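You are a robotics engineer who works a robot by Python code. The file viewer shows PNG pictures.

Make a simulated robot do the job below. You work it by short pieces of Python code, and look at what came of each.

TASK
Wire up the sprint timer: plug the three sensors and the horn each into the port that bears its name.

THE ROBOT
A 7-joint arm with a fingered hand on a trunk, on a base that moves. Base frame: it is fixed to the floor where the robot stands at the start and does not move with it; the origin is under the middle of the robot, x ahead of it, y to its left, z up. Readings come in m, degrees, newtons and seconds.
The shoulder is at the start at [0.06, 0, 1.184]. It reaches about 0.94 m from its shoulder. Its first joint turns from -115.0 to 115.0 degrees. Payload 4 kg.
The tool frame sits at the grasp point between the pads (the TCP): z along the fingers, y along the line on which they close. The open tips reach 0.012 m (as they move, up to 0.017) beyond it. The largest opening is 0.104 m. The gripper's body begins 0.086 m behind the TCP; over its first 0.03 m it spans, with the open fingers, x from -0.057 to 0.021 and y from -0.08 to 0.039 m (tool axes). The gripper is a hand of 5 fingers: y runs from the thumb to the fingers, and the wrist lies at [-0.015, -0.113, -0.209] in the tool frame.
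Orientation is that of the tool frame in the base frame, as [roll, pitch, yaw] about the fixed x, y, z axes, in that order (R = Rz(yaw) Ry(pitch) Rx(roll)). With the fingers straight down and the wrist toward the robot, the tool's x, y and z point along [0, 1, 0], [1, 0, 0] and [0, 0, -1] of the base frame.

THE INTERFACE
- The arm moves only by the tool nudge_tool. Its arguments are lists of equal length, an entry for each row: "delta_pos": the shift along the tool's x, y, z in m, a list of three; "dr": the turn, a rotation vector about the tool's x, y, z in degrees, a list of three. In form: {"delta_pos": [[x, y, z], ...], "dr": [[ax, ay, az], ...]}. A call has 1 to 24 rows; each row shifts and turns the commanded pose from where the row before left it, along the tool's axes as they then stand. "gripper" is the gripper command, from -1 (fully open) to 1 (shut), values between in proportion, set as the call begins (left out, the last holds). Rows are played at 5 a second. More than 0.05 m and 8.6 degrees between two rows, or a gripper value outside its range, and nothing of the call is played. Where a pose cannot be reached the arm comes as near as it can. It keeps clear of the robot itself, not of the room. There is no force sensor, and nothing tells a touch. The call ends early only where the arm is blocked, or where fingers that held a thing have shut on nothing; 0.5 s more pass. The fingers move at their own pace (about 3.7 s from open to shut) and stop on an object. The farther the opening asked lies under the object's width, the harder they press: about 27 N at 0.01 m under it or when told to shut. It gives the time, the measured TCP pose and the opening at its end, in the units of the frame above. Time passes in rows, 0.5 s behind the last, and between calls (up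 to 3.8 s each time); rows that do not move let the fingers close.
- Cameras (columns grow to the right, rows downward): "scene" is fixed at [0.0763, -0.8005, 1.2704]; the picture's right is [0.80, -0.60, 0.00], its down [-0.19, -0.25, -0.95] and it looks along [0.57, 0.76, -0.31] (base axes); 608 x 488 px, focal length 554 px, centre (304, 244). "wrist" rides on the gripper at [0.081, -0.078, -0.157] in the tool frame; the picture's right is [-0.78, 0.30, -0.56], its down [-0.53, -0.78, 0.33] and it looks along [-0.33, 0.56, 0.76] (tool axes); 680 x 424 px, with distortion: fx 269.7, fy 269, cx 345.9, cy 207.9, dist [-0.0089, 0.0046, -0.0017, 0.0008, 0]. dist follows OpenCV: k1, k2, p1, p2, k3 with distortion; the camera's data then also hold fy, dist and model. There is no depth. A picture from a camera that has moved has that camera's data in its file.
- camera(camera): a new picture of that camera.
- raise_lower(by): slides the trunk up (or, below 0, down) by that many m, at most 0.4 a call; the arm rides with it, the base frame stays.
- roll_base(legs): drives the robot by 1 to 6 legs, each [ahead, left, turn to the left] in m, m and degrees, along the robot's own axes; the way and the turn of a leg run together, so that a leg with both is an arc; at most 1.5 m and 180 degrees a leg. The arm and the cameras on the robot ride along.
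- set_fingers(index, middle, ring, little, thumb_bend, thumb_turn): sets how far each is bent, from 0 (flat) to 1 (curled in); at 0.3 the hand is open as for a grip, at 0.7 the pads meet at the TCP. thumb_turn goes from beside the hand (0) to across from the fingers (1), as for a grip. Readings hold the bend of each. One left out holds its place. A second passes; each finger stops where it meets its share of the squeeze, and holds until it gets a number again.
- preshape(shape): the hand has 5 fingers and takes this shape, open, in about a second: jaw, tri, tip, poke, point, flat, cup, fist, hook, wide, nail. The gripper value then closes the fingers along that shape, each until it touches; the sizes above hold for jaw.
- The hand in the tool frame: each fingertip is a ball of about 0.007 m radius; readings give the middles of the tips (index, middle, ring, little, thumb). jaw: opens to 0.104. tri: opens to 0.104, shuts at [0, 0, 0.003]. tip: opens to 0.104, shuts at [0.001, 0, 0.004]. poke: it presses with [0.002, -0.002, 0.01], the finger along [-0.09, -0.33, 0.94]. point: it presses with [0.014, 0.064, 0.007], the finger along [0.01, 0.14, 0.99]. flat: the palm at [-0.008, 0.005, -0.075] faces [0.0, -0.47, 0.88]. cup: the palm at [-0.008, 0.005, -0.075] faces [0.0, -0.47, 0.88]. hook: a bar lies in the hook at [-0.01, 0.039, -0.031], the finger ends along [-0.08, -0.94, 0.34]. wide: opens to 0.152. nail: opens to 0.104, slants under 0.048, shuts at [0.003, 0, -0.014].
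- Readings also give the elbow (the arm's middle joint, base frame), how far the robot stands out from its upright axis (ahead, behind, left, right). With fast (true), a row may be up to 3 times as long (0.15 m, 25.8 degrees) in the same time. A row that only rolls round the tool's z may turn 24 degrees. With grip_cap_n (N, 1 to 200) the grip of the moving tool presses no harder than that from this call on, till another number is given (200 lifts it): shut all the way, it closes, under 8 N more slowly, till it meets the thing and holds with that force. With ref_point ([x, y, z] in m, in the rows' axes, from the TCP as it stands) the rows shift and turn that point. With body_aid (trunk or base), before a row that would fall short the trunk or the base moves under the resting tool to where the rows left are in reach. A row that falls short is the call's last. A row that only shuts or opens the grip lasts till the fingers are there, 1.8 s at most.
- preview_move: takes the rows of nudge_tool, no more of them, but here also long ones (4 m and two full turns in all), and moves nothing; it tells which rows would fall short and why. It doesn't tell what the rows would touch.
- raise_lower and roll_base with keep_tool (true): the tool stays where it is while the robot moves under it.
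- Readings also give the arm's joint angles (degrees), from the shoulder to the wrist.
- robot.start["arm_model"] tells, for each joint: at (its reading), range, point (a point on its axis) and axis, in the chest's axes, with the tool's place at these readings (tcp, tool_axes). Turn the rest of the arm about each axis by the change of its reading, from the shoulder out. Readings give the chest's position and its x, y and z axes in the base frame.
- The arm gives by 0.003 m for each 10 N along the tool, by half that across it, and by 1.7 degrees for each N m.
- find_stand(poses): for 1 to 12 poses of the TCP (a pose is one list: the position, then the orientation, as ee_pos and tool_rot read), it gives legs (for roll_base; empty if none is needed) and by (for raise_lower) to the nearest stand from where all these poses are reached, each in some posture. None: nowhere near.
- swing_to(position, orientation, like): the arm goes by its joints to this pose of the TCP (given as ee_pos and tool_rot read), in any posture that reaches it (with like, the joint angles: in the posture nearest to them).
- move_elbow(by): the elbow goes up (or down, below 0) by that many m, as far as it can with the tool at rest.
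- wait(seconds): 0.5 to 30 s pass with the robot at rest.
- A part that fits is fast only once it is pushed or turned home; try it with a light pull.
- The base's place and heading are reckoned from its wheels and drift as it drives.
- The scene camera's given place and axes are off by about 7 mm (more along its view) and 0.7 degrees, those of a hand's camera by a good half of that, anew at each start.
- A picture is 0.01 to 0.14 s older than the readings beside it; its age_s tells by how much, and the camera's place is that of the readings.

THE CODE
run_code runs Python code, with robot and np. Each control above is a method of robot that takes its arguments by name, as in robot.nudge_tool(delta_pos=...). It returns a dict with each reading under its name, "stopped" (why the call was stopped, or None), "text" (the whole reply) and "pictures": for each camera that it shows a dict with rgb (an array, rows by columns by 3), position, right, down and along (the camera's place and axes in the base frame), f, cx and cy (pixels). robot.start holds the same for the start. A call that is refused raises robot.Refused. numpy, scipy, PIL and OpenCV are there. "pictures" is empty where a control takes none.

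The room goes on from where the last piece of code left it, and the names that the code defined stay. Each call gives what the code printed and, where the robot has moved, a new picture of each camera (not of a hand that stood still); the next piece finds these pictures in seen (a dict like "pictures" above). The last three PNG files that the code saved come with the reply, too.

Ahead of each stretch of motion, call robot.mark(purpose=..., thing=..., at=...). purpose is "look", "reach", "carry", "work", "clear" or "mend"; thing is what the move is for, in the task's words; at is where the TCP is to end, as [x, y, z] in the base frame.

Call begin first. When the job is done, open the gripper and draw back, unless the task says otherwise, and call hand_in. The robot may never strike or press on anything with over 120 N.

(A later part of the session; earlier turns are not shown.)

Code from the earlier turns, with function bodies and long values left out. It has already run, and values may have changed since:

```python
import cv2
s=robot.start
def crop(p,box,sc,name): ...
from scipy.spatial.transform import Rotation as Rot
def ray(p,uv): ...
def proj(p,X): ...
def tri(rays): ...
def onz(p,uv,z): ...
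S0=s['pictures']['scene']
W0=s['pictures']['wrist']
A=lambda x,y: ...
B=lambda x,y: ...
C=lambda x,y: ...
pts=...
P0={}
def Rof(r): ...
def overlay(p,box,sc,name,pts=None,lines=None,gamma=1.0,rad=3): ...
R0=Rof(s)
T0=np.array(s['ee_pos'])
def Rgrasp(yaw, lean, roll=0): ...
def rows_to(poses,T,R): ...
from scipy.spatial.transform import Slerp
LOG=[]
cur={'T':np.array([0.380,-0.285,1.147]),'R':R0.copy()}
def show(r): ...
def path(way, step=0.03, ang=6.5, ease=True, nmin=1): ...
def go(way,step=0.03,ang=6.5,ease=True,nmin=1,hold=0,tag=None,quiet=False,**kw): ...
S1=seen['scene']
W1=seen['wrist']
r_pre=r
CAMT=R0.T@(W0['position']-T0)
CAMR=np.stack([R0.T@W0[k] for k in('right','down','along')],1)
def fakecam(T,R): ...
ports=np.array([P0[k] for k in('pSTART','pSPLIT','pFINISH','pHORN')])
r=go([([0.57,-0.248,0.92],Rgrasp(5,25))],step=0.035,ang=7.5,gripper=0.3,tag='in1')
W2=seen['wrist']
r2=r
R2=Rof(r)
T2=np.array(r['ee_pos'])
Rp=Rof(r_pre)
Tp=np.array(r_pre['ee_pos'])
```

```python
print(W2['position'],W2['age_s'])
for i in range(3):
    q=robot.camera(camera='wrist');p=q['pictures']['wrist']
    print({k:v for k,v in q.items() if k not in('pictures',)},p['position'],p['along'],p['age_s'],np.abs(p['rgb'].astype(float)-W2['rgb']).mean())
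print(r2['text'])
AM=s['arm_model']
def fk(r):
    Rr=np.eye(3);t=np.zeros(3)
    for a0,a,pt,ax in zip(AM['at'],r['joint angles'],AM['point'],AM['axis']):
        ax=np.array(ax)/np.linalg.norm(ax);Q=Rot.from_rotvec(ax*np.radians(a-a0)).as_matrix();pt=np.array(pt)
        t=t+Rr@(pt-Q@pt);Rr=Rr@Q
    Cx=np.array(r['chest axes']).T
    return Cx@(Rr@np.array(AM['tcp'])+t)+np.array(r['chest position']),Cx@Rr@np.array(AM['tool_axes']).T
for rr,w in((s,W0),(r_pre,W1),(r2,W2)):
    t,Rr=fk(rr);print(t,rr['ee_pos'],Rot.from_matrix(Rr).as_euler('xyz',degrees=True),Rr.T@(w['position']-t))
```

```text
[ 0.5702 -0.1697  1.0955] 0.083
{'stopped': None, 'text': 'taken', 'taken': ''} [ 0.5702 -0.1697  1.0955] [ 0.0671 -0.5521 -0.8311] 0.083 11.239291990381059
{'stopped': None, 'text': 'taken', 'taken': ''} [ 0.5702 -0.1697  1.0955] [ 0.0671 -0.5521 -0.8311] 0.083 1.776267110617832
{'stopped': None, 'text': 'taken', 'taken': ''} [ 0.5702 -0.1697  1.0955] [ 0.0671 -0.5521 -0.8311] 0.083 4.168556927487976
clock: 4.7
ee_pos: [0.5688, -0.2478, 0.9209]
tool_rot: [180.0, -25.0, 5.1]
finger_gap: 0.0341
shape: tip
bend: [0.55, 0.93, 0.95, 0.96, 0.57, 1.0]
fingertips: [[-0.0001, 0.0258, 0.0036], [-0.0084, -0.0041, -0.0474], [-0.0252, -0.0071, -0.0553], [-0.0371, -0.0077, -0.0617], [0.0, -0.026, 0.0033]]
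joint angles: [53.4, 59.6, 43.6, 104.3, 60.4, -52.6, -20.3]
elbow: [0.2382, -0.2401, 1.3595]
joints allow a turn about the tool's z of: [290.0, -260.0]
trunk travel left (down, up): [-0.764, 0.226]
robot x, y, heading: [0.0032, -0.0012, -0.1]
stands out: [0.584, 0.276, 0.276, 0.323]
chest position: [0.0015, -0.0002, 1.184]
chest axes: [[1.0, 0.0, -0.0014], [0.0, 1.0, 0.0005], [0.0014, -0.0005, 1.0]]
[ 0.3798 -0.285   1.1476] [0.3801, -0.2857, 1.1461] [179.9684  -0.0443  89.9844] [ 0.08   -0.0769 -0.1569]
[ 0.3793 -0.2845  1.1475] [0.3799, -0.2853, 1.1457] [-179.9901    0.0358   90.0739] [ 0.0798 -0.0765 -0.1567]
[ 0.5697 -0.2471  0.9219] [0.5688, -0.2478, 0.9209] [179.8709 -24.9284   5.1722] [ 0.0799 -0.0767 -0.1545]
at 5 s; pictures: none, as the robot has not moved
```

```python
from scipy.optimize import least_squares
from scipy.ndimage import gaussian_filter, map_coordinates
def grab(cam,n=4):
    ps=[robot.camera(camera=cam)['pictures'][cam] for i in range(n)]
    p=dict(ps[0]);p['f32']=np.mean([q['rgb'].astype(np.float32) for q in ps],0);p['rgb']=np.clip(p['f32']+0.5,0,255).astype(np.uint8);return p
def rays_grid(p,U,V):
    uv=np.stack([U.ravel(),V.ravel()],1).astype(float)
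    if 'dist' in p:
        K=np.array([[p['f'],0,p['cx']],[0,p['fy'],p['cy']],[0,0,1.]])
        xy=cv2.undistortPoints(uv[:,None,:],K,np.array(p['dist'],float))[:,0]
    else: xy=(uv-[p['cx'],p['cy']])/p['f']
    d=xy[:,:1]*p['right']+xy[:,1:]*p['down']+p['along']
    return d/np.linalg.norm(d,axis=1,keepdims=True)
def axes(yaw):
    a=np.radians(yaw);return np.array([np.cos(a),np.sin(a),0]),np.array([-np.sin(a),np.cos(a),0])
EZ=np.array([0,0,1.])
def ringfit(p,uv,Xd,yaw=7.0,mask=None,full=False):
    n,l=axes(yaw);o,d=ray(p,uv);X0=o+d*((Xd-o)@n)/(d@n)
    c=proj(p,[X0+0.0125*(np.cos(t)*l+np.sin(t)*EZ) for t in np.linspace(0,6.3,30)])
    u0,v0=np.floor(c.min(0)).astype(int)-3;u1,v1=np.ceil(c.max(0)).astype(int)+3
    u0=max(u0,0);v0=max(v0,0);u1=min(u1,p['rgb'].shape[1]);v1=min(v1,p['rgb'].shape[0])
    I=(p.get('f32',p['rgb'])[v0:v1,u0:u1].astype(float)/255).mean(2)
    k=3;U,V=np.meshgrid(u0+(np.arange((u1-u0)*k)+.5)/k,v0+(np.arange((v1-v0)*k)+.5)/k)
    D=rays_grid(p,U,V);Q=o+D*(((X0-o)@n)/(D@n))[:,None]-X0
    a=(Q@l).reshape(U.shape)*1000;b=Q[:,2].reshape(U.shape)*1000
    m=(np.hypot(a,b)[1::3,1::3]<13)
    if mask is not None: m&=mask[v0:v1,u0:u1]
    def res(x):
        rr=np.hypot(a-x[0],b-x[1]);M=0.5*(np.tanh((x[2]-rr)/0.3)-np.tanh((x[3]-rr)/0.3))
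        M=gaussian_filter(M,abs(x[4])*k)[1::3,1::3]
        return (x[5]+x[6]*M-I)[m]
    f=least_squares(res,[0,0,9,3.2,0.7,I.min(),np.ptp(I)],loss='soft_l1',f_scale=0.05)
    out=proj(p,X0+(f.x[0]*l+f.x[1]*EZ)/1000)[0]
    return (out,f.x) if full else out
W2=grab('wrist');S2=grab('scene')
Sa=dict(S0);Sa['f32']=(S0['rgb'].astype(np.float32)+S1['rgb'])/2
names=['pSTART','pSPLIT','pFINISH','pHORN']
OBS={'scene':{},'w0':{},'w2':{}}
for k in names:
    OBS['scene'][k],x=ringfit(Sa,pts[k][0],P0[k],full=True);print(k,OBS['scene'][k],x)
    OBS['w0'][k],x=ringfit(W0,pts[k][1],P0[k],full=True);print(k,OBS['w0'][k],x)
for k,uv in (('pFINISH',(84,332.3)),('pHORN',(135.3,265))):
    OBS['w2'][k],x=ringfit(W2,uv,P0[k],full=True);print(k,OBS['w2'][k],x)
    print(tri([ray(W0,OBS['w0'][k]),ray(W2,OBS['w2'][k])]))
D_=lambda x,y:(50+x/5,200+y/5);E_=lambda x,y:(40+x/5,30+y/5)
w2={'rtip':D_(736,272),'rback':D_(1068,392),'rmid':D_(946,349),'gtip':D_(802,787),'gback':D_(1188,963),'gmid':D_(1046,899),'boxBR':D_(641,221),'boxTR':E_(330,641),'dispBR':D_(222,247),'dispTR':D_(35,121),'rroot':E_(765,800)}
for k in w2: print(k,tri([ray(W0,pts[k][1]),ray(W2,w2[k])]))
```

```text
pSTART [333.5394 287.3048] [0.1954 0.6071 9.1508 3.8777 0.3385 0.127  0.7573]
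pSTART [204.5421  74.5422] [-0.1046 -0.0197  9.774   3.6967  0.6855  0.1471  0.6138]
pSPLIT [354.8902 295.6229] [-0.193   0.0634  9.1176  3.9061  0.2974  0.1298  0.7372]
pSPLIT [232.8374  91.9045] [-0.1121  0.3959  9.8195  3.6928  0.6736  0.1455  0.6113]
pFINISH [377.7574 304.557 ] [ 0.5871 -0.0606  9.1945  3.8329  0.2951  0.1289  0.7178]
pFINISH [258.8322 107.8668] [-0.2676 -0.1504  9.8544  3.7626  0.6805  0.1409  0.6025]
pHORN [402.4948 314.2415] [-0.1617  0.0233  9.1567  3.8559  0.3299  0.121   0.7108]
pHORN [282.8924 122.6094] [0.3171 0.2204 9.8361 3.7585 0.7386 0.1198 0.6403]
pFINISH [ 84.8218 332.1322] [-0.2162 -0.7263  9.6703  4.002   0.6762  0.1466  0.5889]
(array([ 0.7229, -0.1389,  0.844 ]), [0.002301784201147025, 0.0023017842011469783])
pHORN [135.7144 264.8469] [-0.2881 -0.3624  9.5871  3.8911  0.6777  0.138   0.5952]
(array([ 0.7372, -0.1945,  0.835 ]), [0.0019273459145653605, 0.0019273459145653783])
rtip (array([ 0.7188, -0.2343,  0.7924]), [0.0015478334744470509, 0.001547833474447129])
rback (array([ 0.6374, -0.2393,  0.8073]), [0.0018982094377395606, 0.0018982094377397976])
rmid (array([ 0.666 , -0.2373,  0.8029]), [0.001990918606330672, 0.0019909186063305625])
gtip (array([ 0.6413, -0.1584,  0.8031]), [0.002117781197334352, 0.002117781197334389])
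gback (array([ 0.5655, -0.1617,  0.8103]), [0.0021966399546288844, 0.002196639954628812])
gmid (array([ 0.5928, -0.1606,  0.8063]), [0.002419288189381809, 0.0024192881893817927])
boxBR (array([ 0.7427, -0.2349,  0.795 ]), [0.0019576422645265945, 0.001957642264526728])
boxTR (array([ 0.7514, -0.236 ,  0.9268]), [0.0005721223688020966, 0.0005721223688020412])
dispBR (array([ 0.7391, -0.1871,  0.8837]), [0.0020966609446707958, 0.002096660944670631])
dispTR (array([ 0.7451, -0.1871,  0.9159]), [0.0013665583869758564, 0.001366558386975893])
rroot (array([ 0.7736, -0.2982,  0.7975]), [0.000564661052827319, 0.0005646610528274288])
at 5 s; pictures: none, as the robot has not moved
```

```python
def orth(M):
    U,_,Vt=np.linalg.svd(M);return U@Vt
CAMT=np.array([0.081,-0.0777,-0.1568])
CAMR=orth((CAMR+np.stack([R2.T@W2[k] for k in('right','down','along')],1))/2)
def camR(p): return orth(np.stack([p[k] for k in('right','down','along')],1))
def toolpose(r,w):
    t1,R1=np.array(r['ee_pos']),Rof(r);t2,Rb=fk(r);Rc=camR(w)@CAMR.T
    Rm=orth(0.45*R1+0.35*Rb+0.2*Rc);t3=w['position']-Rm@CAMT
    return 0.45*t1+0.35*t2+0.2*t3,Rm
VIEWS={}
def addview(name,r,w,sc=None):
    T,R=toolpose(r,w);VIEWS[name]={'T':T,'R':R,'w':w,'s':sc,'r':r};OBS.setdefault(name,{})
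addview('w0',s,W0,S0);addview('w2',r2,W2,S2)
for k in pts:
    if k in names or 'eye' in k or k in('boxTRb',):continue
    OBS['scene'][k]=np.array(pts[k][0]);OBS['w0'][k]=np.array(pts[k][1])
for k in w2: OBS['w2'][k]=np.array(w2[k])
FT=[('w0','s',4,(203.3,183.7)),('w0','s',0,(291.2,170.8)),('w0','s',1,(301.8,174.2)),('w0','s',2,(311,173)),('w0','s',3,(317.5,158.2)),
('w0','w',0,(359.5,195.5)),('w0','w',1,(374.5,206.2)),('w0','w',2,(391.7,214.2)),('w0','w',4,(312,353)),('w2','w',0,(351.7,232.2)),('w2','w',4,(331,296.7))]
HELD=[]  # (view,cam,key,uv,sigma): points fixed in the tool frame
HELD0={}
def mkcam(base,pos,Rm):
    p=dict(base);p['position']=pos
    for i,k in enumerate(('right','down','along')):p[k]=Rm[:,i]
    return p
SR=camR(S0)
def BA(verbose=True):
    vs=list(VIEWS);free=sorted({k for v in OBS for k in OBS[v] if k not in names});hk=sorted({h[2] for h in HELD})
    def unpack(x):
        o={};rv=lambda a:Rot.from_rotvec(np.radians(a)).as_matrix()
        o['scene']=mkcam(S0,S0['position']+SR@x[0:3]/1000,SR@rv(x[3:6]))
        o['ct']=CAMT+CAMR@x[6:9]/1000;o['cr']=CAMR@rv(x[9:12])
        n,l=axes(x[15]);o['yaw']=x[15];o['pitch']=x[16]
        o['P']={k:x[12:15]/1000-l*x[16]/1000*i for i,k in enumerate(names)};i=18;o['zp']=x[17]/1000
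        o['pose']={}
        for v in vs:
            T=VIEWS[v]['T']+x[i:i+3]/1000;R=rv(x[i+3:i+6])@VIEWS[v]['R'];i+=6
            o['pose'][v]=(T,R);o[v]=mkcam(VIEWS[v]['w'],T+R@o['ct'],R@o['cr'])
        for k in free:o['P'][k]=x[i:i+3]/1000;i+=3
        o['H']={}
        for k in hk:o['H'][k]=x[i:i+3]/1000;i+=3
        return o
    def res(x,lab=None):
        o=unpack(x);r=[x[0:2]/4.5,[x[2]/7],x[3:6]/0.5,x[6:8]/2.3,[x[8]/3.5],x[9:12]/0.28];P=o['P']
        for j in range(len(vs)): r+=[x[18+6*j:21+6*j]/0.45,x[21+6*j:24+6*j]/0.06]
        for v in OBS:
            ks=list(OBS[v])
            if not ks: continue
            e=proj(o[v],np.array([P[k] for k in ks]))-np.array([OBS[v][k] for k in ks])
            sg=np.array([0.15 if k in names else (0.25 if k[0]=='t' else (0.45 if 'mid' in k else 0.9)) for k in ks])
            r.append((e/sg[:,None]).ravel())
            if lab is not None: lab+=[(v,k,ee) for k,ee in zip(ks,e)]
        for v,c,i,uv in FT:
            T,R=o['pose'][v];e=proj(o['scene' if c=='s' else v],T+R@np.array(VIEWS[v]['r']['fingertips'][i]))[0]-uv;r.append(e/1.3)
            if lab is not None: lab.append((v+c,i,e))
        for v,c,k,uv,sg in HELD:
            T,R=o['pose'][v];e=proj(o['scene' if c=='s' else v],T+R@o['H'][k])[0]-uv;r.append(e/sg)
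            if lab is not None: lab.append((v+c,k,e))
        for k in hk: r.append((o['H'][k]-HELD0[k])/0.01)
        n,l=axes(x[15])
        for k in free:
            if k[1:]=='mid': r.append([(P[k][2]-o['zp'])/0.0003])
            elif k[1:] in('tip','back'): r.append([(P[k][2]-o['zp'])/0.0015])
            elif k.startswith('disp'): r.append([(P[k]-P['pSTART'])@n/0.001])
            elif k[0]=='t': r.append([(P[k]-P['pSTART'])@n/0.0006])
            elif k.startswith('box'): r.append([(P[k]-P['pSTART'])@n/0.002])
            r.append((P[k]-P0[k])/0.1)
        r.append([(P['dispTL'][2]-P['dispTR'][2])/0.0005,(P['dispBL'][2]-P['dispBR'][2])/0.0005,(P['boxTR']-P['boxBR'])@l/0.001])
        return np.concatenate(r)
    x0=np.r_[np.zeros(12),P0['pSTART']*1000,7,55,810,np.zeros(6*len(vs)),np.concatenate([P0[k]*1000 for k in free]+[HELD0[k]*1000 for k in hk])]
    f=least_squares(res,x0,method='lm');f=least_squares(res,f.x,loss='soft_l1',f_scale=2,max_nfev=15)
    o=unpack(f.x);sd=np.sqrt(np.diag(np.linalg.inv(f.jac.T@f.jac)))
    print('cost',f.cost,'n',len(f.fun),len(x0));print('scene',f.x[:6],sd[:6]);print('wrist',f.x[6:12],sd[6:12]);print('ports',f.x[12:18],sd[12:18])
    if verbose:
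        for j,v in enumerate(vs):print(v,f.x[18+6*j:24+6*j])
        lab=[];res(f.x,lab)
        for a in lab:
            if np.abs(a[2]).max()>0.9 or a[1] in names:print(a[0],a[1],a[2].round(2))
    return o
M=BA()
for k,v in M['P'].items():print(k,v)
```

```text
cost 12.981402970324876 n 265 96
scene [-1.6214  3.6491 -1.5032 -0.239  -0.5712 -0.3057] [2.3163 1.9104 2.8852 0.1461 0.1785 0.1468]
wrist [-1.0592 -1.5013  4.7976  0.1186  0.0302  0.0075] [0.6347 0.6357 1.1643 0.1082 0.1198 0.191 ]
ports [707.1067 -31.6916 846.4226   7.7478  54.9724 808.964 ] [1.4587 1.0855 1.564  0.2514 0.2207 1.5081]
w0 [-0.0442  0.0546  0.0813 -0.0042 -0.0003 -0.006 ]
w2 [ 0.0689 -0.0523 -0.049  -0.0024 -0.0016  0.0048]
scene pSTART [0.01 0.07]
scene pSPLIT [-0.    0.04]
scene pFINISH [0.07 0.01]
scene pHORN [ 0.05 -0.08]
w0 pSTART [ 0.02 -0.01]
w0 pSPLIT [-0.02 -0.02]
w0 pFINISH [ 0.01 -0.02]
w0 pHORN [ 0.   -0.02]
w2 pFINISH [-0.02  0.03]
w2 pHORN [0.04 0.01]
w0s 0 [1.87 0.33]
w2w 0 [ 1.   -0.52]
w2w 4 [-0.88  1.1 ]
pSTART [ 0.7071 -0.0317  0.8464]
pSPLIT [ 0.7145 -0.0862  0.8464]
pFINISH [ 0.7219 -0.1406  0.8464]
pHORN [ 0.7293 -0.1951  0.8464]
bback [ 0.5287 -0.1201  0.8091]
bmid [ 0.5541 -0.1142  0.809 ]
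boxBL [0.703  0.008  0.8067]
boxBR [ 0.736  -0.2342  0.8052]
boxTL [0.7032 0.0069 0.9406]
boxTR [ 0.7372 -0.2338  0.939 ]
btip [ 0.5992 -0.1038  0.8086]
dispBL [ 0.7083 -0.0388  0.8958]
dispBR [ 0.7283 -0.1878  0.8958]
dispTL [ 0.7081 -0.0398  0.9317]
dispTR [ 0.7283 -0.1879  0.9317]
gback [ 0.5671 -0.163   0.8094]
gmid [ 0.5939 -0.1621  0.809 ]
gtip [ 0.6407 -0.1602  0.8086]
rback [ 0.6378 -0.2401  0.8094]
rmid [ 0.6643 -0.2373  0.809 ]
rroot [ 0.7625 -0.2938  0.8135]
rtip [ 0.7104 -0.2327  0.8089]
yback [0.5955 0.0005 0.8092]
ymid [0.6209 0.0045 0.8089]
yroot [0.7122 0.0722 0.8139]
ytip [0.6656 0.0104 0.8088]
at 5 s; pictures: none, as the robot has not moved
```

```python
LEAN=25
PIN=np.array([0,0,0.0035])
def plugyaw(c):
    d=M['P'][c+'tip']-M['P'][c+'back'];return np.degrees(np.arctan2(d[1],d[0]))
def grasp_pose(c,dz=0,back=0.002):
    y=plugyaw(c);n,l=axes(y);R=Rgrasp(y,LEAN)
    return M['P'][c+'mid']-back*n+dz*EZ-R@PIN,R
print([plugyaw(c) for c in 'rgyb'])
robot.mark(purpose='reach',thing='FINISH sensor plug (red)',at=grasp_pose('r')[0].tolist())
r=go([grasp_pose('r',0.022)],step=0.028,gripper=0.36,tag='r_pre')
def snap(name,r):
    w=grab('wrist');sc=grab('scene');addview(name,r,w,sc)
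    T,R=VIEWS[name]['T'],VIEWS[name]['R']
    print(name,'pose-cmd mm',1000*(T-cur['T']),'ee',1000*(np.array(r['ee_pos'])-cur['T']),'fk',1000*(fk(r)[0]-cur['T']),'cam',1000*(w['position']-R@CAMT-cur['T']),'rot',Rot.from_matrix(R@cur['R'].T).as_rotvec(degrees=True))
    return wcam(name),scam(name)
def wcam(name):
    T,R=M['pose'].get(name,(VIEWS[name]['T'],VIEWS[name]['R']));return mkcam(VIEWS[name]['w'],T+R@M['ct'],R@M['cr'])
def scam(name): return mkcam(VIEWS[name]['s'],M['scene']['position'],camR(M['scene']))
w,sc=snap('w3',r)
allp=np.array(list(M['P'].values()));tp=np.array(r['fingertips'])[[0,4]]@VIEWS['w3']['R'].T+VIEWS['w3']['T']
overlay(w,(110,190,410,400),4,'a.png',proj(w,np.vstack([allp,tp])),gamma=0.7)
overlay(sc,(320,270,450,390),8,'b.png',proj(sc,np.vstack([allp,tp])),gamma=0.7)
```

```text
[np.float64(5.807693222867838), np.float64(2.2518081277093396), np.float64(8.055711007109656), np.float64(13.009949475068689)]
stopped None
clock 6.4
ee_pos [0.6577, -0.2393, 0.832]
tool_rot [-180.0, -24.7, 5.6]
finger_gap 0.0328
bend [0.56, 0.93, 0.95, 0.96, 0.57, 1.0]
fingertips [[0.0005, 0.024, 0.0042], [-0.0084, -0.0041, -0.0474], [-0.0252, -0.0071, -0.0553], [-0.0371, -0.0077, -0.0617], [-0.0003, -0.0246, 0.0026]]
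joint angles [42.0, 76.6, 40.0, 82.0, 59.2, -51.6, -24.1]
elbow [0.3121, -0.228, 1.2652]
chest position [0.002, -0.0001, 1.1841]
rows 6 cmd [ 0.6608 -0.2377  0.8341] err mm [-3.106  -1.6037 -2.1295] rot err [-0.0298  0.2985 -0.2077]
w3 pose-cmd mm [-3.9941 -0.8403 -1.2429] ee [-3.106  -1.6037 -2.1295] fk [-4.5974  0.1537 -0.5266] cam [-4.9366 -0.8619 -0.5013] rot [ 0.0217  0.2484 -0.1623]
at 6 s; pictures: scene, wrist, a.png, b.png
```

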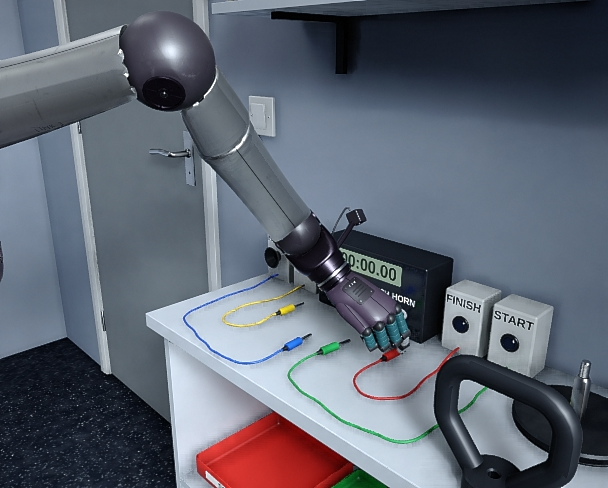

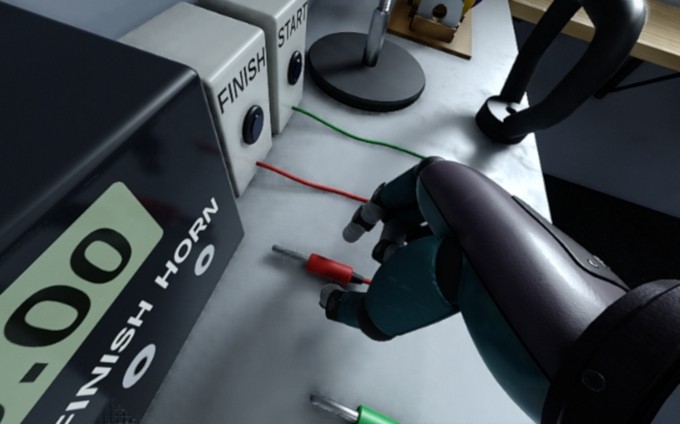

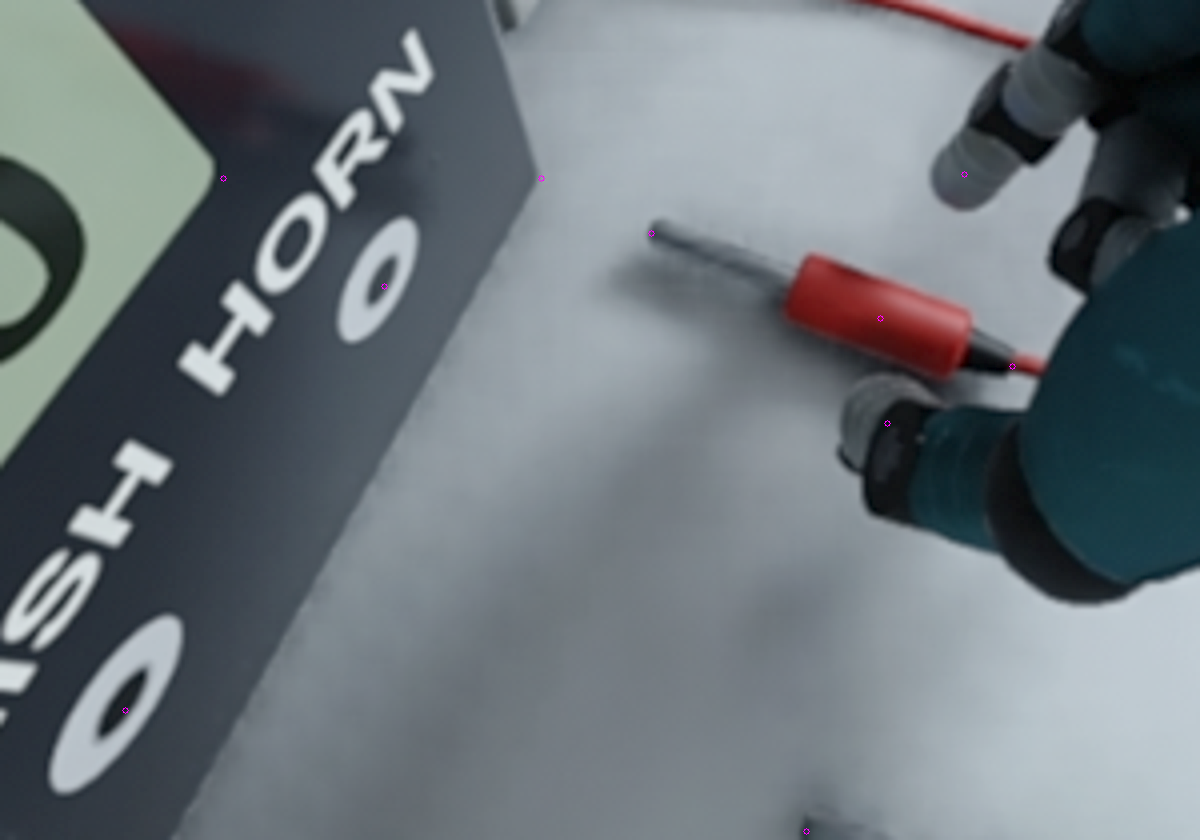

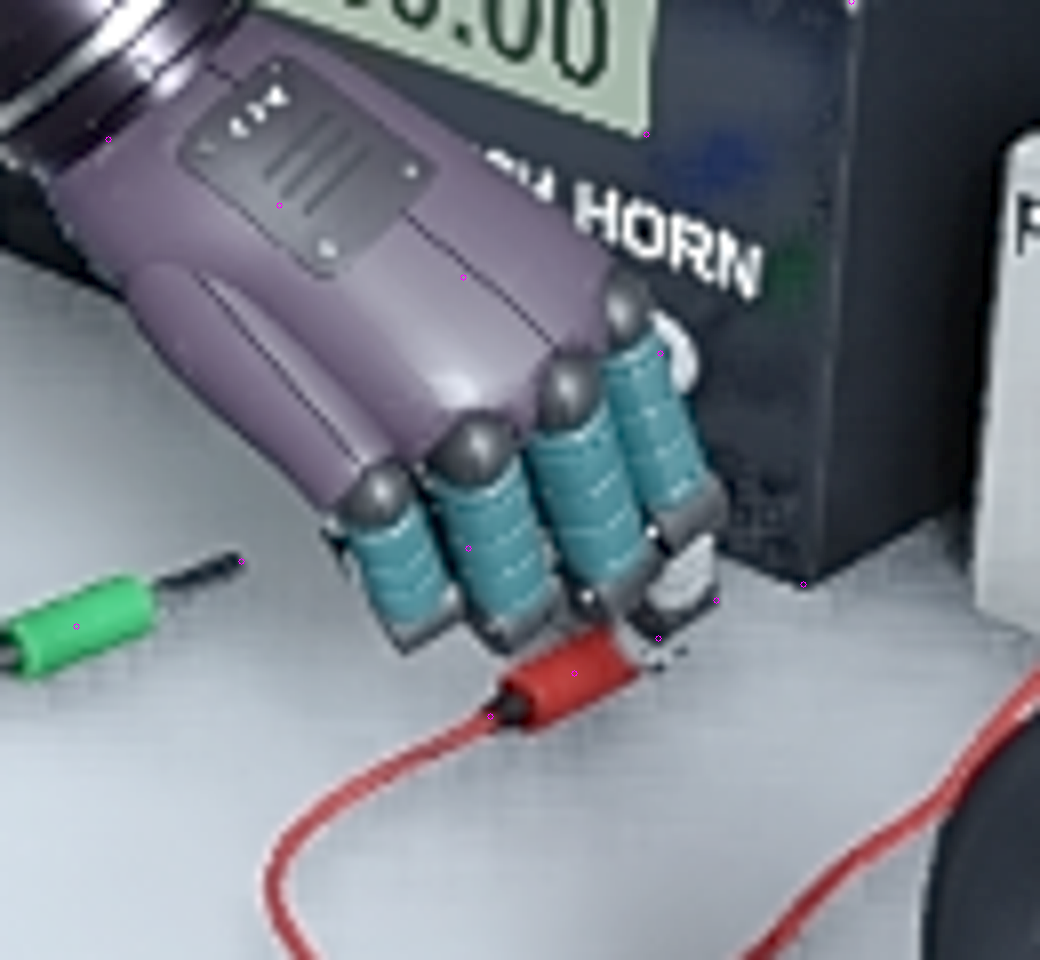

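```python
def addrings(name,keys):
    w=wcam(name)
    for k in keys:
        uv,x=ringfit(w,proj(w,M['P'][k])[0],M['P'][k],M['yaw'],full=True)
        uv,x2=ringfit(w,uv,M['P'][k],M['yaw'],full=True)
        OBS[name][k]=uv;print(name,k,uv,x)
addrings('w3',['pFINISH','pHORN'])
F_=lambda x,y:np.array((110+x/4,190+y/4))
OBS['w3'].update({'rtip':F_(648,229),'rback':F_(1010,362),'rmid':F_(878,315),'dispBR':F_(219,173),'boxBR':F_(539,175)})
FT+=[('w3','w',0,tuple(F_(964,176))),('w3','w',4,tuple(F_(886,420)))]
M=BA()
for k in ('rtip','rmid','rback','pFINISH'):print(k,M['P'][k])
print(M['pose']['w3'][0]-cur['T'],plugyaw('r'))
```

```text
w3 pFINISH [140.3694 365.2414] [-0.9176  2.3345  9.1356  3.7697  0.6086  0.1182  0.5608]
w3 pHORN [205.1099 259.9749] [-0.0926  2.2716  9.1397  3.8208  0.625   0.2038  0.5063]
cost 14.901309037543538 n 289 102
scene [-2.6423  3.897  -2.4276 -0.2235 -0.4675 -0.2661] [2.1428 1.8583 2.4433 0.138  0.1558 0.1325]
wrist [-0.9767 -1.4285  4.6521  0.1187  0.0301  0.1096] [0.5366 0.5741 1.1067 0.103  0.1028 0.1707]
ports [708.31   -31.638  846.0176   7.6337  55.0969 808.6069] [0.9884 0.8126 1.1743 0.2066 0.1605 1.1628]
w0 [-0.0505 -0.0281  0.0985 -0.0118  0.0021 -0.0123]
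w2 [ 0.3759 -0.204   0.0201 -0.0029 -0.0112 -0.014 ]
w3 [-0.2743  0.2347 -0.0856 -0.0025 -0.0009  0.0167]
scene pSTART [-0.    0.08]
scene pSPLIT [-0.    0.04]
scene pFINISH [0.08 0.01]
scene pHORN [ 0.08 -0.08]
w0 pSTART [ 0.01 -0.01]
w0 pSPLIT [-0.02 -0.02]
w0 pFINISH [ 0.02 -0.02]
w0 pHORN [ 0.02 -0.01]
w2 pFINISH [-0.03 -0.03]
w2 pHORN [0.01 0.02]
w3 pFINISH [-0.    0.02]
w3 pHORN [0.03 0.02]
w0s 0 [1.76 0.38]
w2w 0 [ 0.93 -0.65]
w2w 4 [-0.83  0.94]
rtip [ 0.7112 -0.2331  0.8085]
rmid [ 0.6647 -0.2376  0.8086]
rback [ 0.6381 -0.2404  0.8091]
pFINISH [ 0.7229 -0.1409  0.846 ]
[-0.0043 -0.0006 -0.0013] 5.690064374263387
at 6 s; pictures: none, as the robot has not moved
```

```python
def rebase(name):
    # treat the best estimate of the true pose as the present pose; rows are relative anyway
    T,R=M['pose'].get(name,(VIEWS[name]['T'],VIEWS[name]['R']));cur['T']=T.copy();cur['R']=R.copy()
rebase('w3')
r=go([grasp_pose('r',0.0005)],step=0.008,tag='r_down')
w,sc=snap('w4',r)
def tipsw(name):
    T,R=M['pose'].get(name,(VIEWS[name]['T'],VIEWS[name]['R']));return np.array(VIEWS[name]['r']['fingertips'])[[0,4]]@R.T+T
addrings('w4',['pFINISH','pHORN'])
allp=np.array(list(M['P'].values()));tp=tipsw('w4');print(tp)
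overlay(w,(130,190,430,400),4,'a.png',proj(w,np.vstack([allp,tp])),gamma=0.7)
overlay(sc,(330,290,450,390),8,'b.png',proj(sc,np.vstack([allp,tp])),gamma=0.7)
```

```text
stopped None
clock 7.9
ee_pos [0.665, -0.2381, 0.8144]
tool_rot [179.8, -25.0, 5.9]
finger_gap 0.0328
bend [0.56, 0.93, 0.95, 0.96, 0.57, 1.0]
fingertips [[0.0005, 0.024, 0.0042], [-0.0084, -0.0041, -0.0474], [-0.0252, -0.0071, -0.0553], [-0.0371, -0.0077, -0.0617], [-0.0003, -0.0246, 0.0026]]
joint angles [40.5, 79.4, 39.0, 78.9, 57.9, -51.1, -23.3]
elbow [0.3225, -0.2227, 1.2469]
chest position [0.0006, -0.0003, 1.184]
rows 4 cmd [ 0.6612 -0.2379  0.8123] err mm [ 3.808  -0.1521  2.1113] rot err [-0.1803 -0.0183  0.1254]
w4 pose-cmd mm [ 2.6206 -0.4417  2.144 ] ee [ 3.808  -0.1521  2.1113] fk [0.9636 0.3847 2.4595] cam [ 2.8484 -2.5394  1.6655] rot [-0.2154 -0.063   0.038 ]
w4 pFINISH [136.6165 371.8345] [ 0.1635 -2.086   9.4045  3.893   0.6283  0.1103  0.5845]
w4 pHORN [209.4987 253.5377] [-0.506  -1.8356  9.4244  3.8369  0.7007  0.1687  0.5475]
[[ 0.6684 -0.2621  0.8109]
 [ 0.6622 -0.2138  0.8119]]
at 8 s; pictures: scene, wrist, a.png, b.png
```

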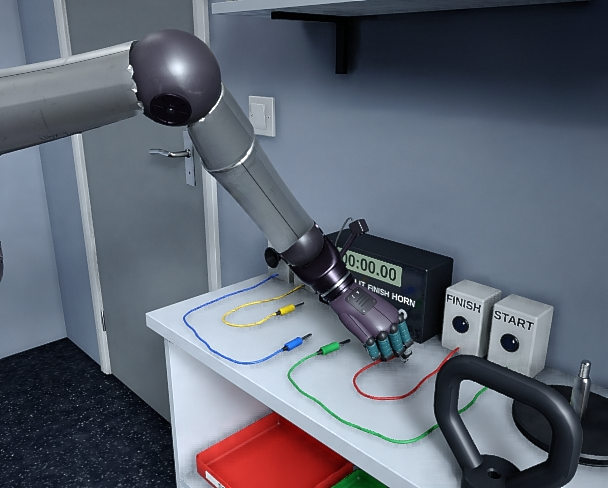

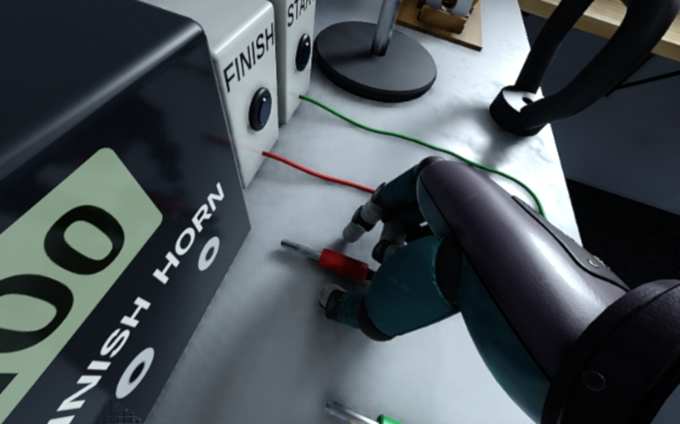

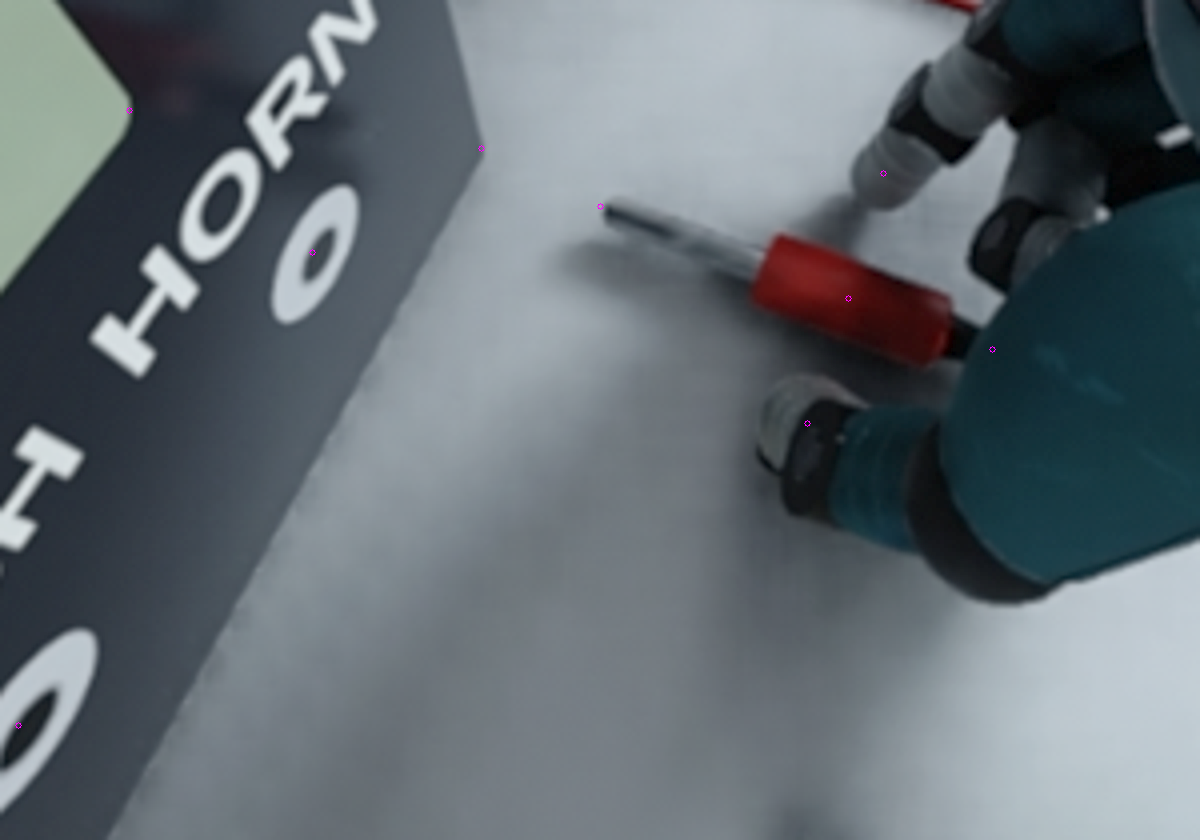

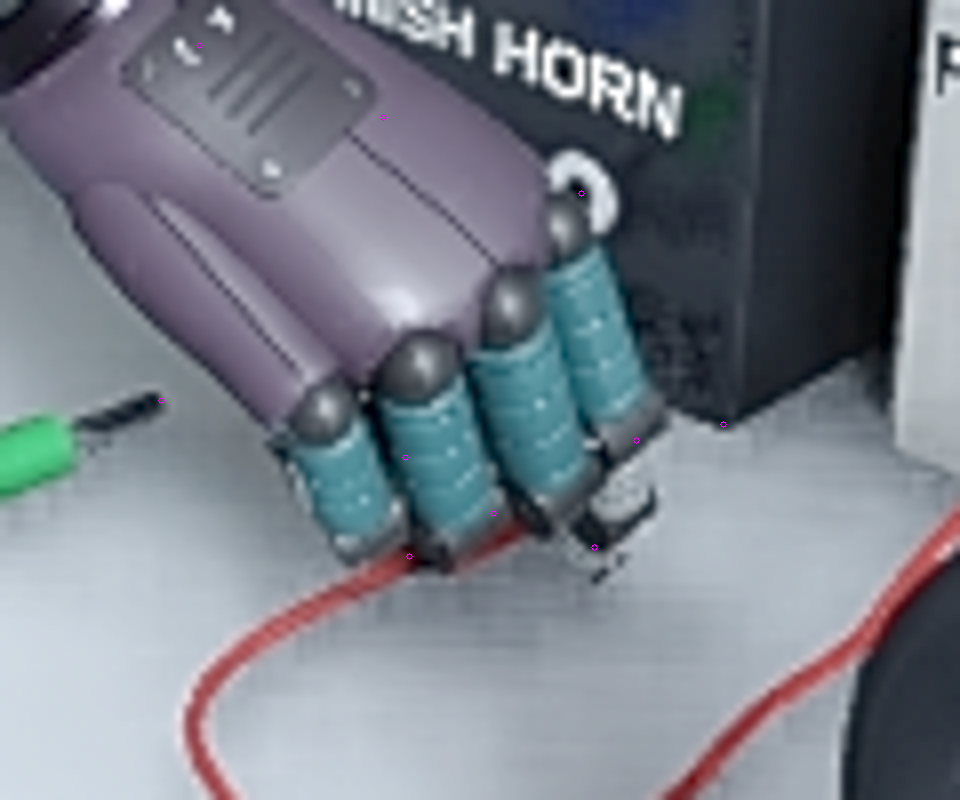

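```python
G_=lambda x,y:np.array((130+x/4,190+y/4))
OBS['w4'].update({'rtip':G_(604,208),'rmid':G_(851,300),'dispBR':G_(136,113),'boxBR':G_(486,150)})
M=BA(False)
print(tipsw('w4'),M['P']['rmid'])
# back to the raw commanded pose as the reference (the offset at w3 was a passing sway)
Lp=[x for x in LOG if x['tag']=='r_pre'][0]
T3,R3=np.array([0.6608,-0.2377,0.8341])+np.array([-0.0043,-0.0006,-0.0013]),M['pose']['w3'][1]
dT=R3.T@(cur['T']-T3);dR=R3.T@cur['R']
cur['T']=Lp['T']+Lp['R']@dT;cur['R']=Lp['R']@dR
print('raw cmd',cur['T'],Rot.from_matrix(cur['R']).as_euler('xyz',degrees=True),'true-cmd',M['pose']['w4'][0]-cur['T'])
dz=M['P']['rmid'][2]+0.0004-tipsw('w4')[:,2].mean();print(dz)
r=go([(cur['T']+[-0.002,0,max(dz,-0.0025)],Rgrasp(5.7,25))],gripper=1,grip_cap_n=20,hold=2,tag='r_close')
w,sc=snap('w5',r)
allp=np.array(list(M['P'].values()));tp=tipsw('w5');print(tp)
overlay(w,(250,200,410,320),8,'a.png',proj(w,np.vstack([allp,tp])),gamma=0.6)
```

```text
cost 16.0802947690457 n 307 108
scene [-2.2331  3.7841 -2.3465 -0.2352 -0.5086 -0.2888] [2.083  1.8399 2.3532 0.1361 0.1488 0.1283]
wrist [-1.1317 -1.489   4.574   0.1133  0.0602  0.0539] [0.5194 0.5694 1.0938 0.1021 0.0972 0.1621]
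ports [707.7635 -31.7635 846.1096   7.7131  55.0526 808.6696] [0.8832 0.752  1.1091 0.1887 0.1484 1.1053]
[[ 0.6688 -0.262   0.8111]
 [ 0.6626 -0.2137  0.812 ]] [ 0.6644 -0.2376  0.8087]
raw cmd [ 0.6656 -0.2373  0.8136] [179.9562 -25.2457   5.8431] true-cmd [-0.0014 -0.001   0.001 ]
-0.0024905000680459644
stopped None
clock 9.0
ee_pos [0.6632, -0.2379, 0.8135]
tool_rot [179.9, -25.2, 5.8]
finger_gap 0.0006
bend [0.63, 0.93, 0.95, 0.96, 0.67, 1.0]
fingertips [[0.0012, 0.0099, 0.0059], [-0.0084, -0.0041, -0.0474], [-0.0252, -0.0071, -0.0553], [-0.0371, -0.0077, -0.0617], [0.0012, -0.0148, 0.0042]]
joint angles [40.6, 79.4, 38.9, 79.1, 57.6, -51.1, -22.9]
elbow [0.3244, -0.2228, 1.2484]
chest position [0.0002, -0.0001, 1.184]
rows 3 cmd [ 0.6636 -0.2373  0.8111] err mm [-0.3861 -0.5616  2.3518] rot err [-0.0701 -0.2081  0.0576]
w5 pose-cmd mm [-1.1587 -0.5624  2.6951] ee [-0.3861 -0.5616  2.3518] fk [-2.7256 -0.6812  3.3816] cam [-0.1553 -0.3561  2.2661] rot [-0.1849 -0.1848 -0.0333]
[[ 0.667  -0.2474  0.809 ]
 [ 0.6638 -0.2229  0.8105]]
at 9 s; pictures: scene, wrist, a.png
```

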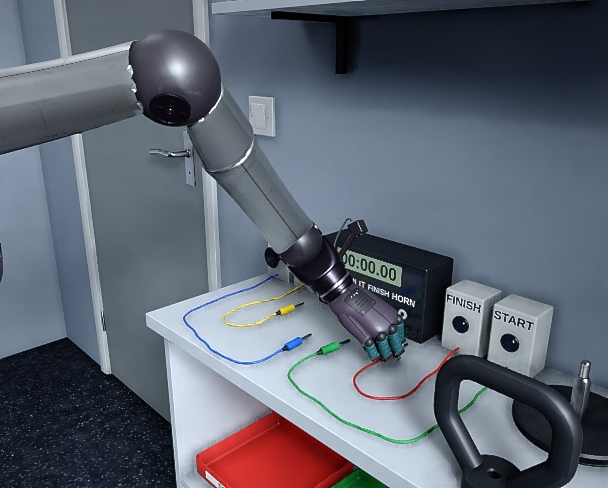

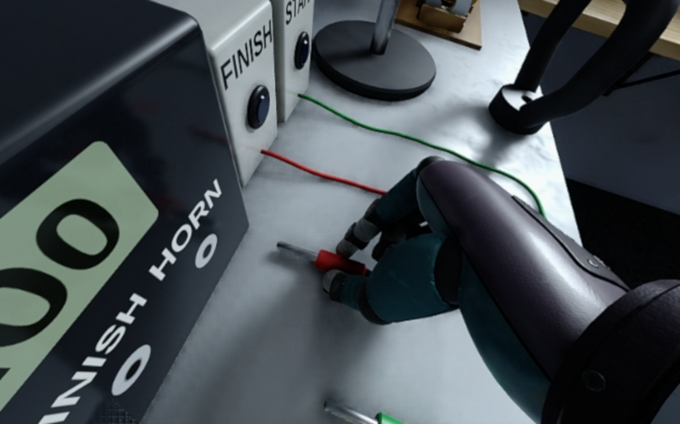

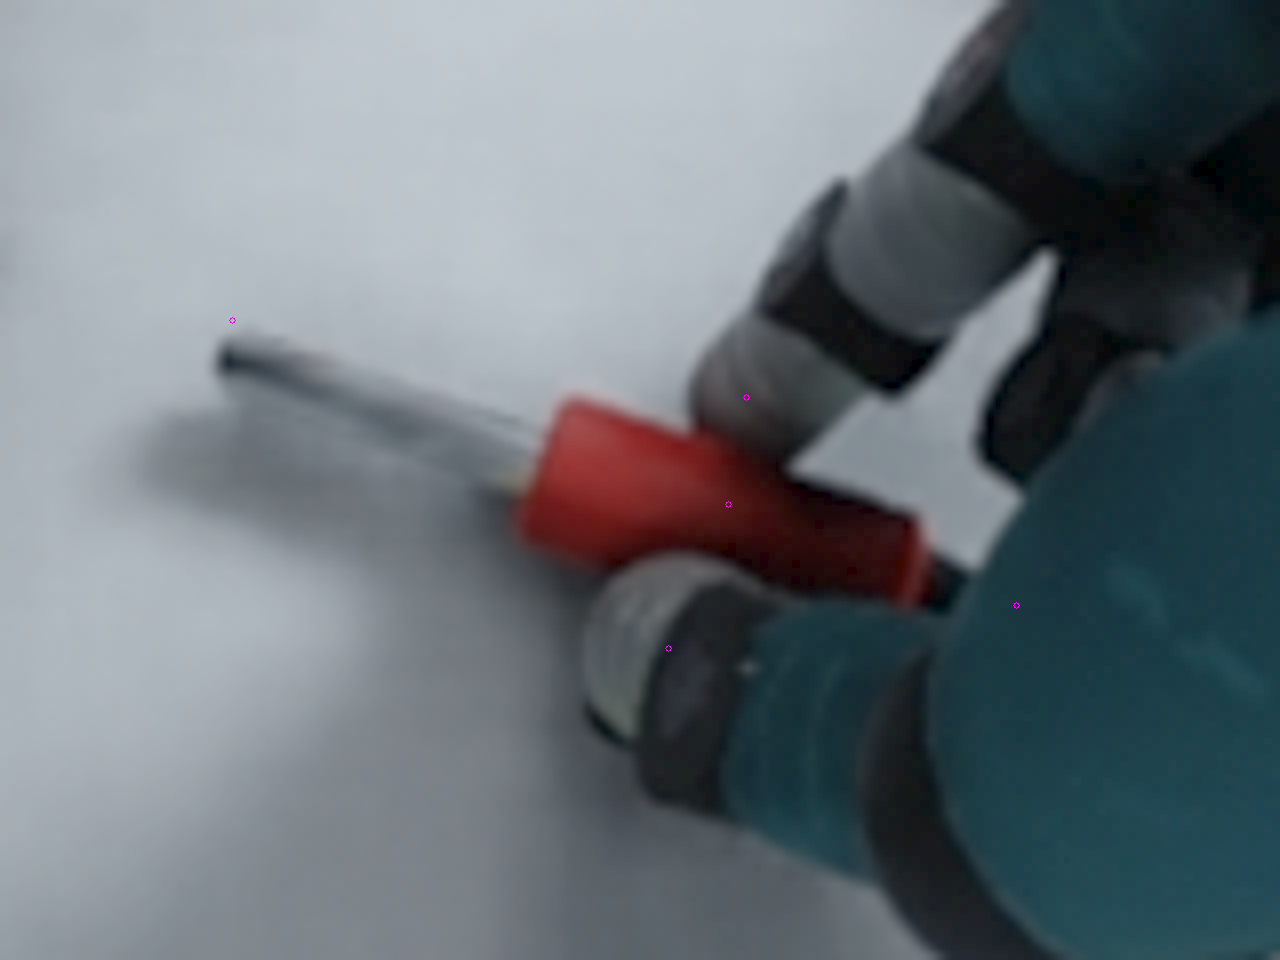

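```python
addrings('w5',['pFINISH','pHORN']);M=BA(False)
H_=lambda x,y:np.array((250+x/8,200+y/8))
w=wcam('w5');T,R=M['pose']['w5']
for nm,uv in(('tip',H_(216,355)),('front',H_(545,463)),('back',H_(905,582))):
    X=onz(w,uv,M['zp']);print(nm,X,R.T@(X-T))
n,l=axes(M['yaw'])
robot.mark(purpose='carry',thing='FINISH sensor plug (red)',at=(M['P']['pFINISH']-0.055*n+0.004*EZ).tolist())
r=go([(cur['T']+0.026*EZ-0.004*n,cur['R'])],step=0.009,tag='r_lift')
w,sc=snap('w6',r)
allp=np.array(list(M['P'].values()));tp=tipsw('w6');print(tp)
overlay(w,(250,200,410,320),8,'a.png',np.vstack([proj(w,tp),[H_(216,355),H_(545,463),H_(905,582)]]),gamma=0.6)
overlay(sc,(330,290,450,390),8,'b.png',proj(sc,tp),gamma=0.7)
```

```text
w5 pFINISH [132.9811 368.975 ] [ 0.0221 -0.0534  9.283   3.8471  0.6082  0.1157  0.5866]
w5 pHORN [206.8774 250.9497] [-0.1287 -0.0668  9.321   3.8645  0.6222  0.19    0.5317]
cost 16.23967141219765 n 317 114
scene [-2.2364  3.7958 -2.1275 -0.2317 -0.5089 -0.2908] [2.0603 1.8349 2.3158 0.1355 0.1459 0.1272]
wrist [-1.1285 -1.478   4.6063  0.1151  0.061   0.0554] [0.5118 0.5679 1.0905 0.1019 0.095  0.1583]
ports [707.6838 -31.8381 846.2355   7.7115  55.0332 808.7917] [0.8213 0.7276 1.0857 0.1811 0.143  1.0839]
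tip [ 0.7103 -0.2293  0.8088] [ 0.0418 -0.0038  0.025 ]
front [ 0.6804 -0.2335  0.8088] [ 0.0144 -0.0026  0.0122]
back [ 0.6476 -0.2379  0.8088] [-0.0155 -0.0014 -0.0019]
stopped None
clock 10.4
ee_pos [0.6596, -0.238, 0.8381]
tool_rot [179.8, -25.0, 5.8]
finger_gap 0.0074
bend [0.68, 1.0, 1.0, 1.0, 0.65, 1.0]
fingertips [[0.0007, 0.0084, 0.0041], [-0.0081, -0.0019, -0.0577], [-0.0249, -0.0064, -0.0657], [-0.0367, -0.0061, -0.0701], [0.0003, -0.014, 0.0034]]
joint angles [41.6, 75.9, 39.7, 82.0, 59.7, -51.5, -24.0]
elbow [0.3132, -0.2247, 1.2704]
chest position [0.0006, -0.0003, 1.184]
rows 4 cmd [ 0.6596 -0.2379  0.8371] err mm [-0.0223 -0.1249  0.9518] rot err [-0.1803 -0.0182  0.0155]
w6 pose-cmd mm [-0.938  -0.1845  1.3774] ee [-0.0223 -0.1249  0.9518] fk [-2.3061  0.116   1.6401] cam [-0.6044 -0.8445  1.8752] rot [-0.1931 -0.0524 -0.0376]
[[ 0.6619 -0.2462  0.8351]
 [ 0.659  -0.224   0.8355]]
at 10 s; pictures: scene, wrist, a.png, b.png
```

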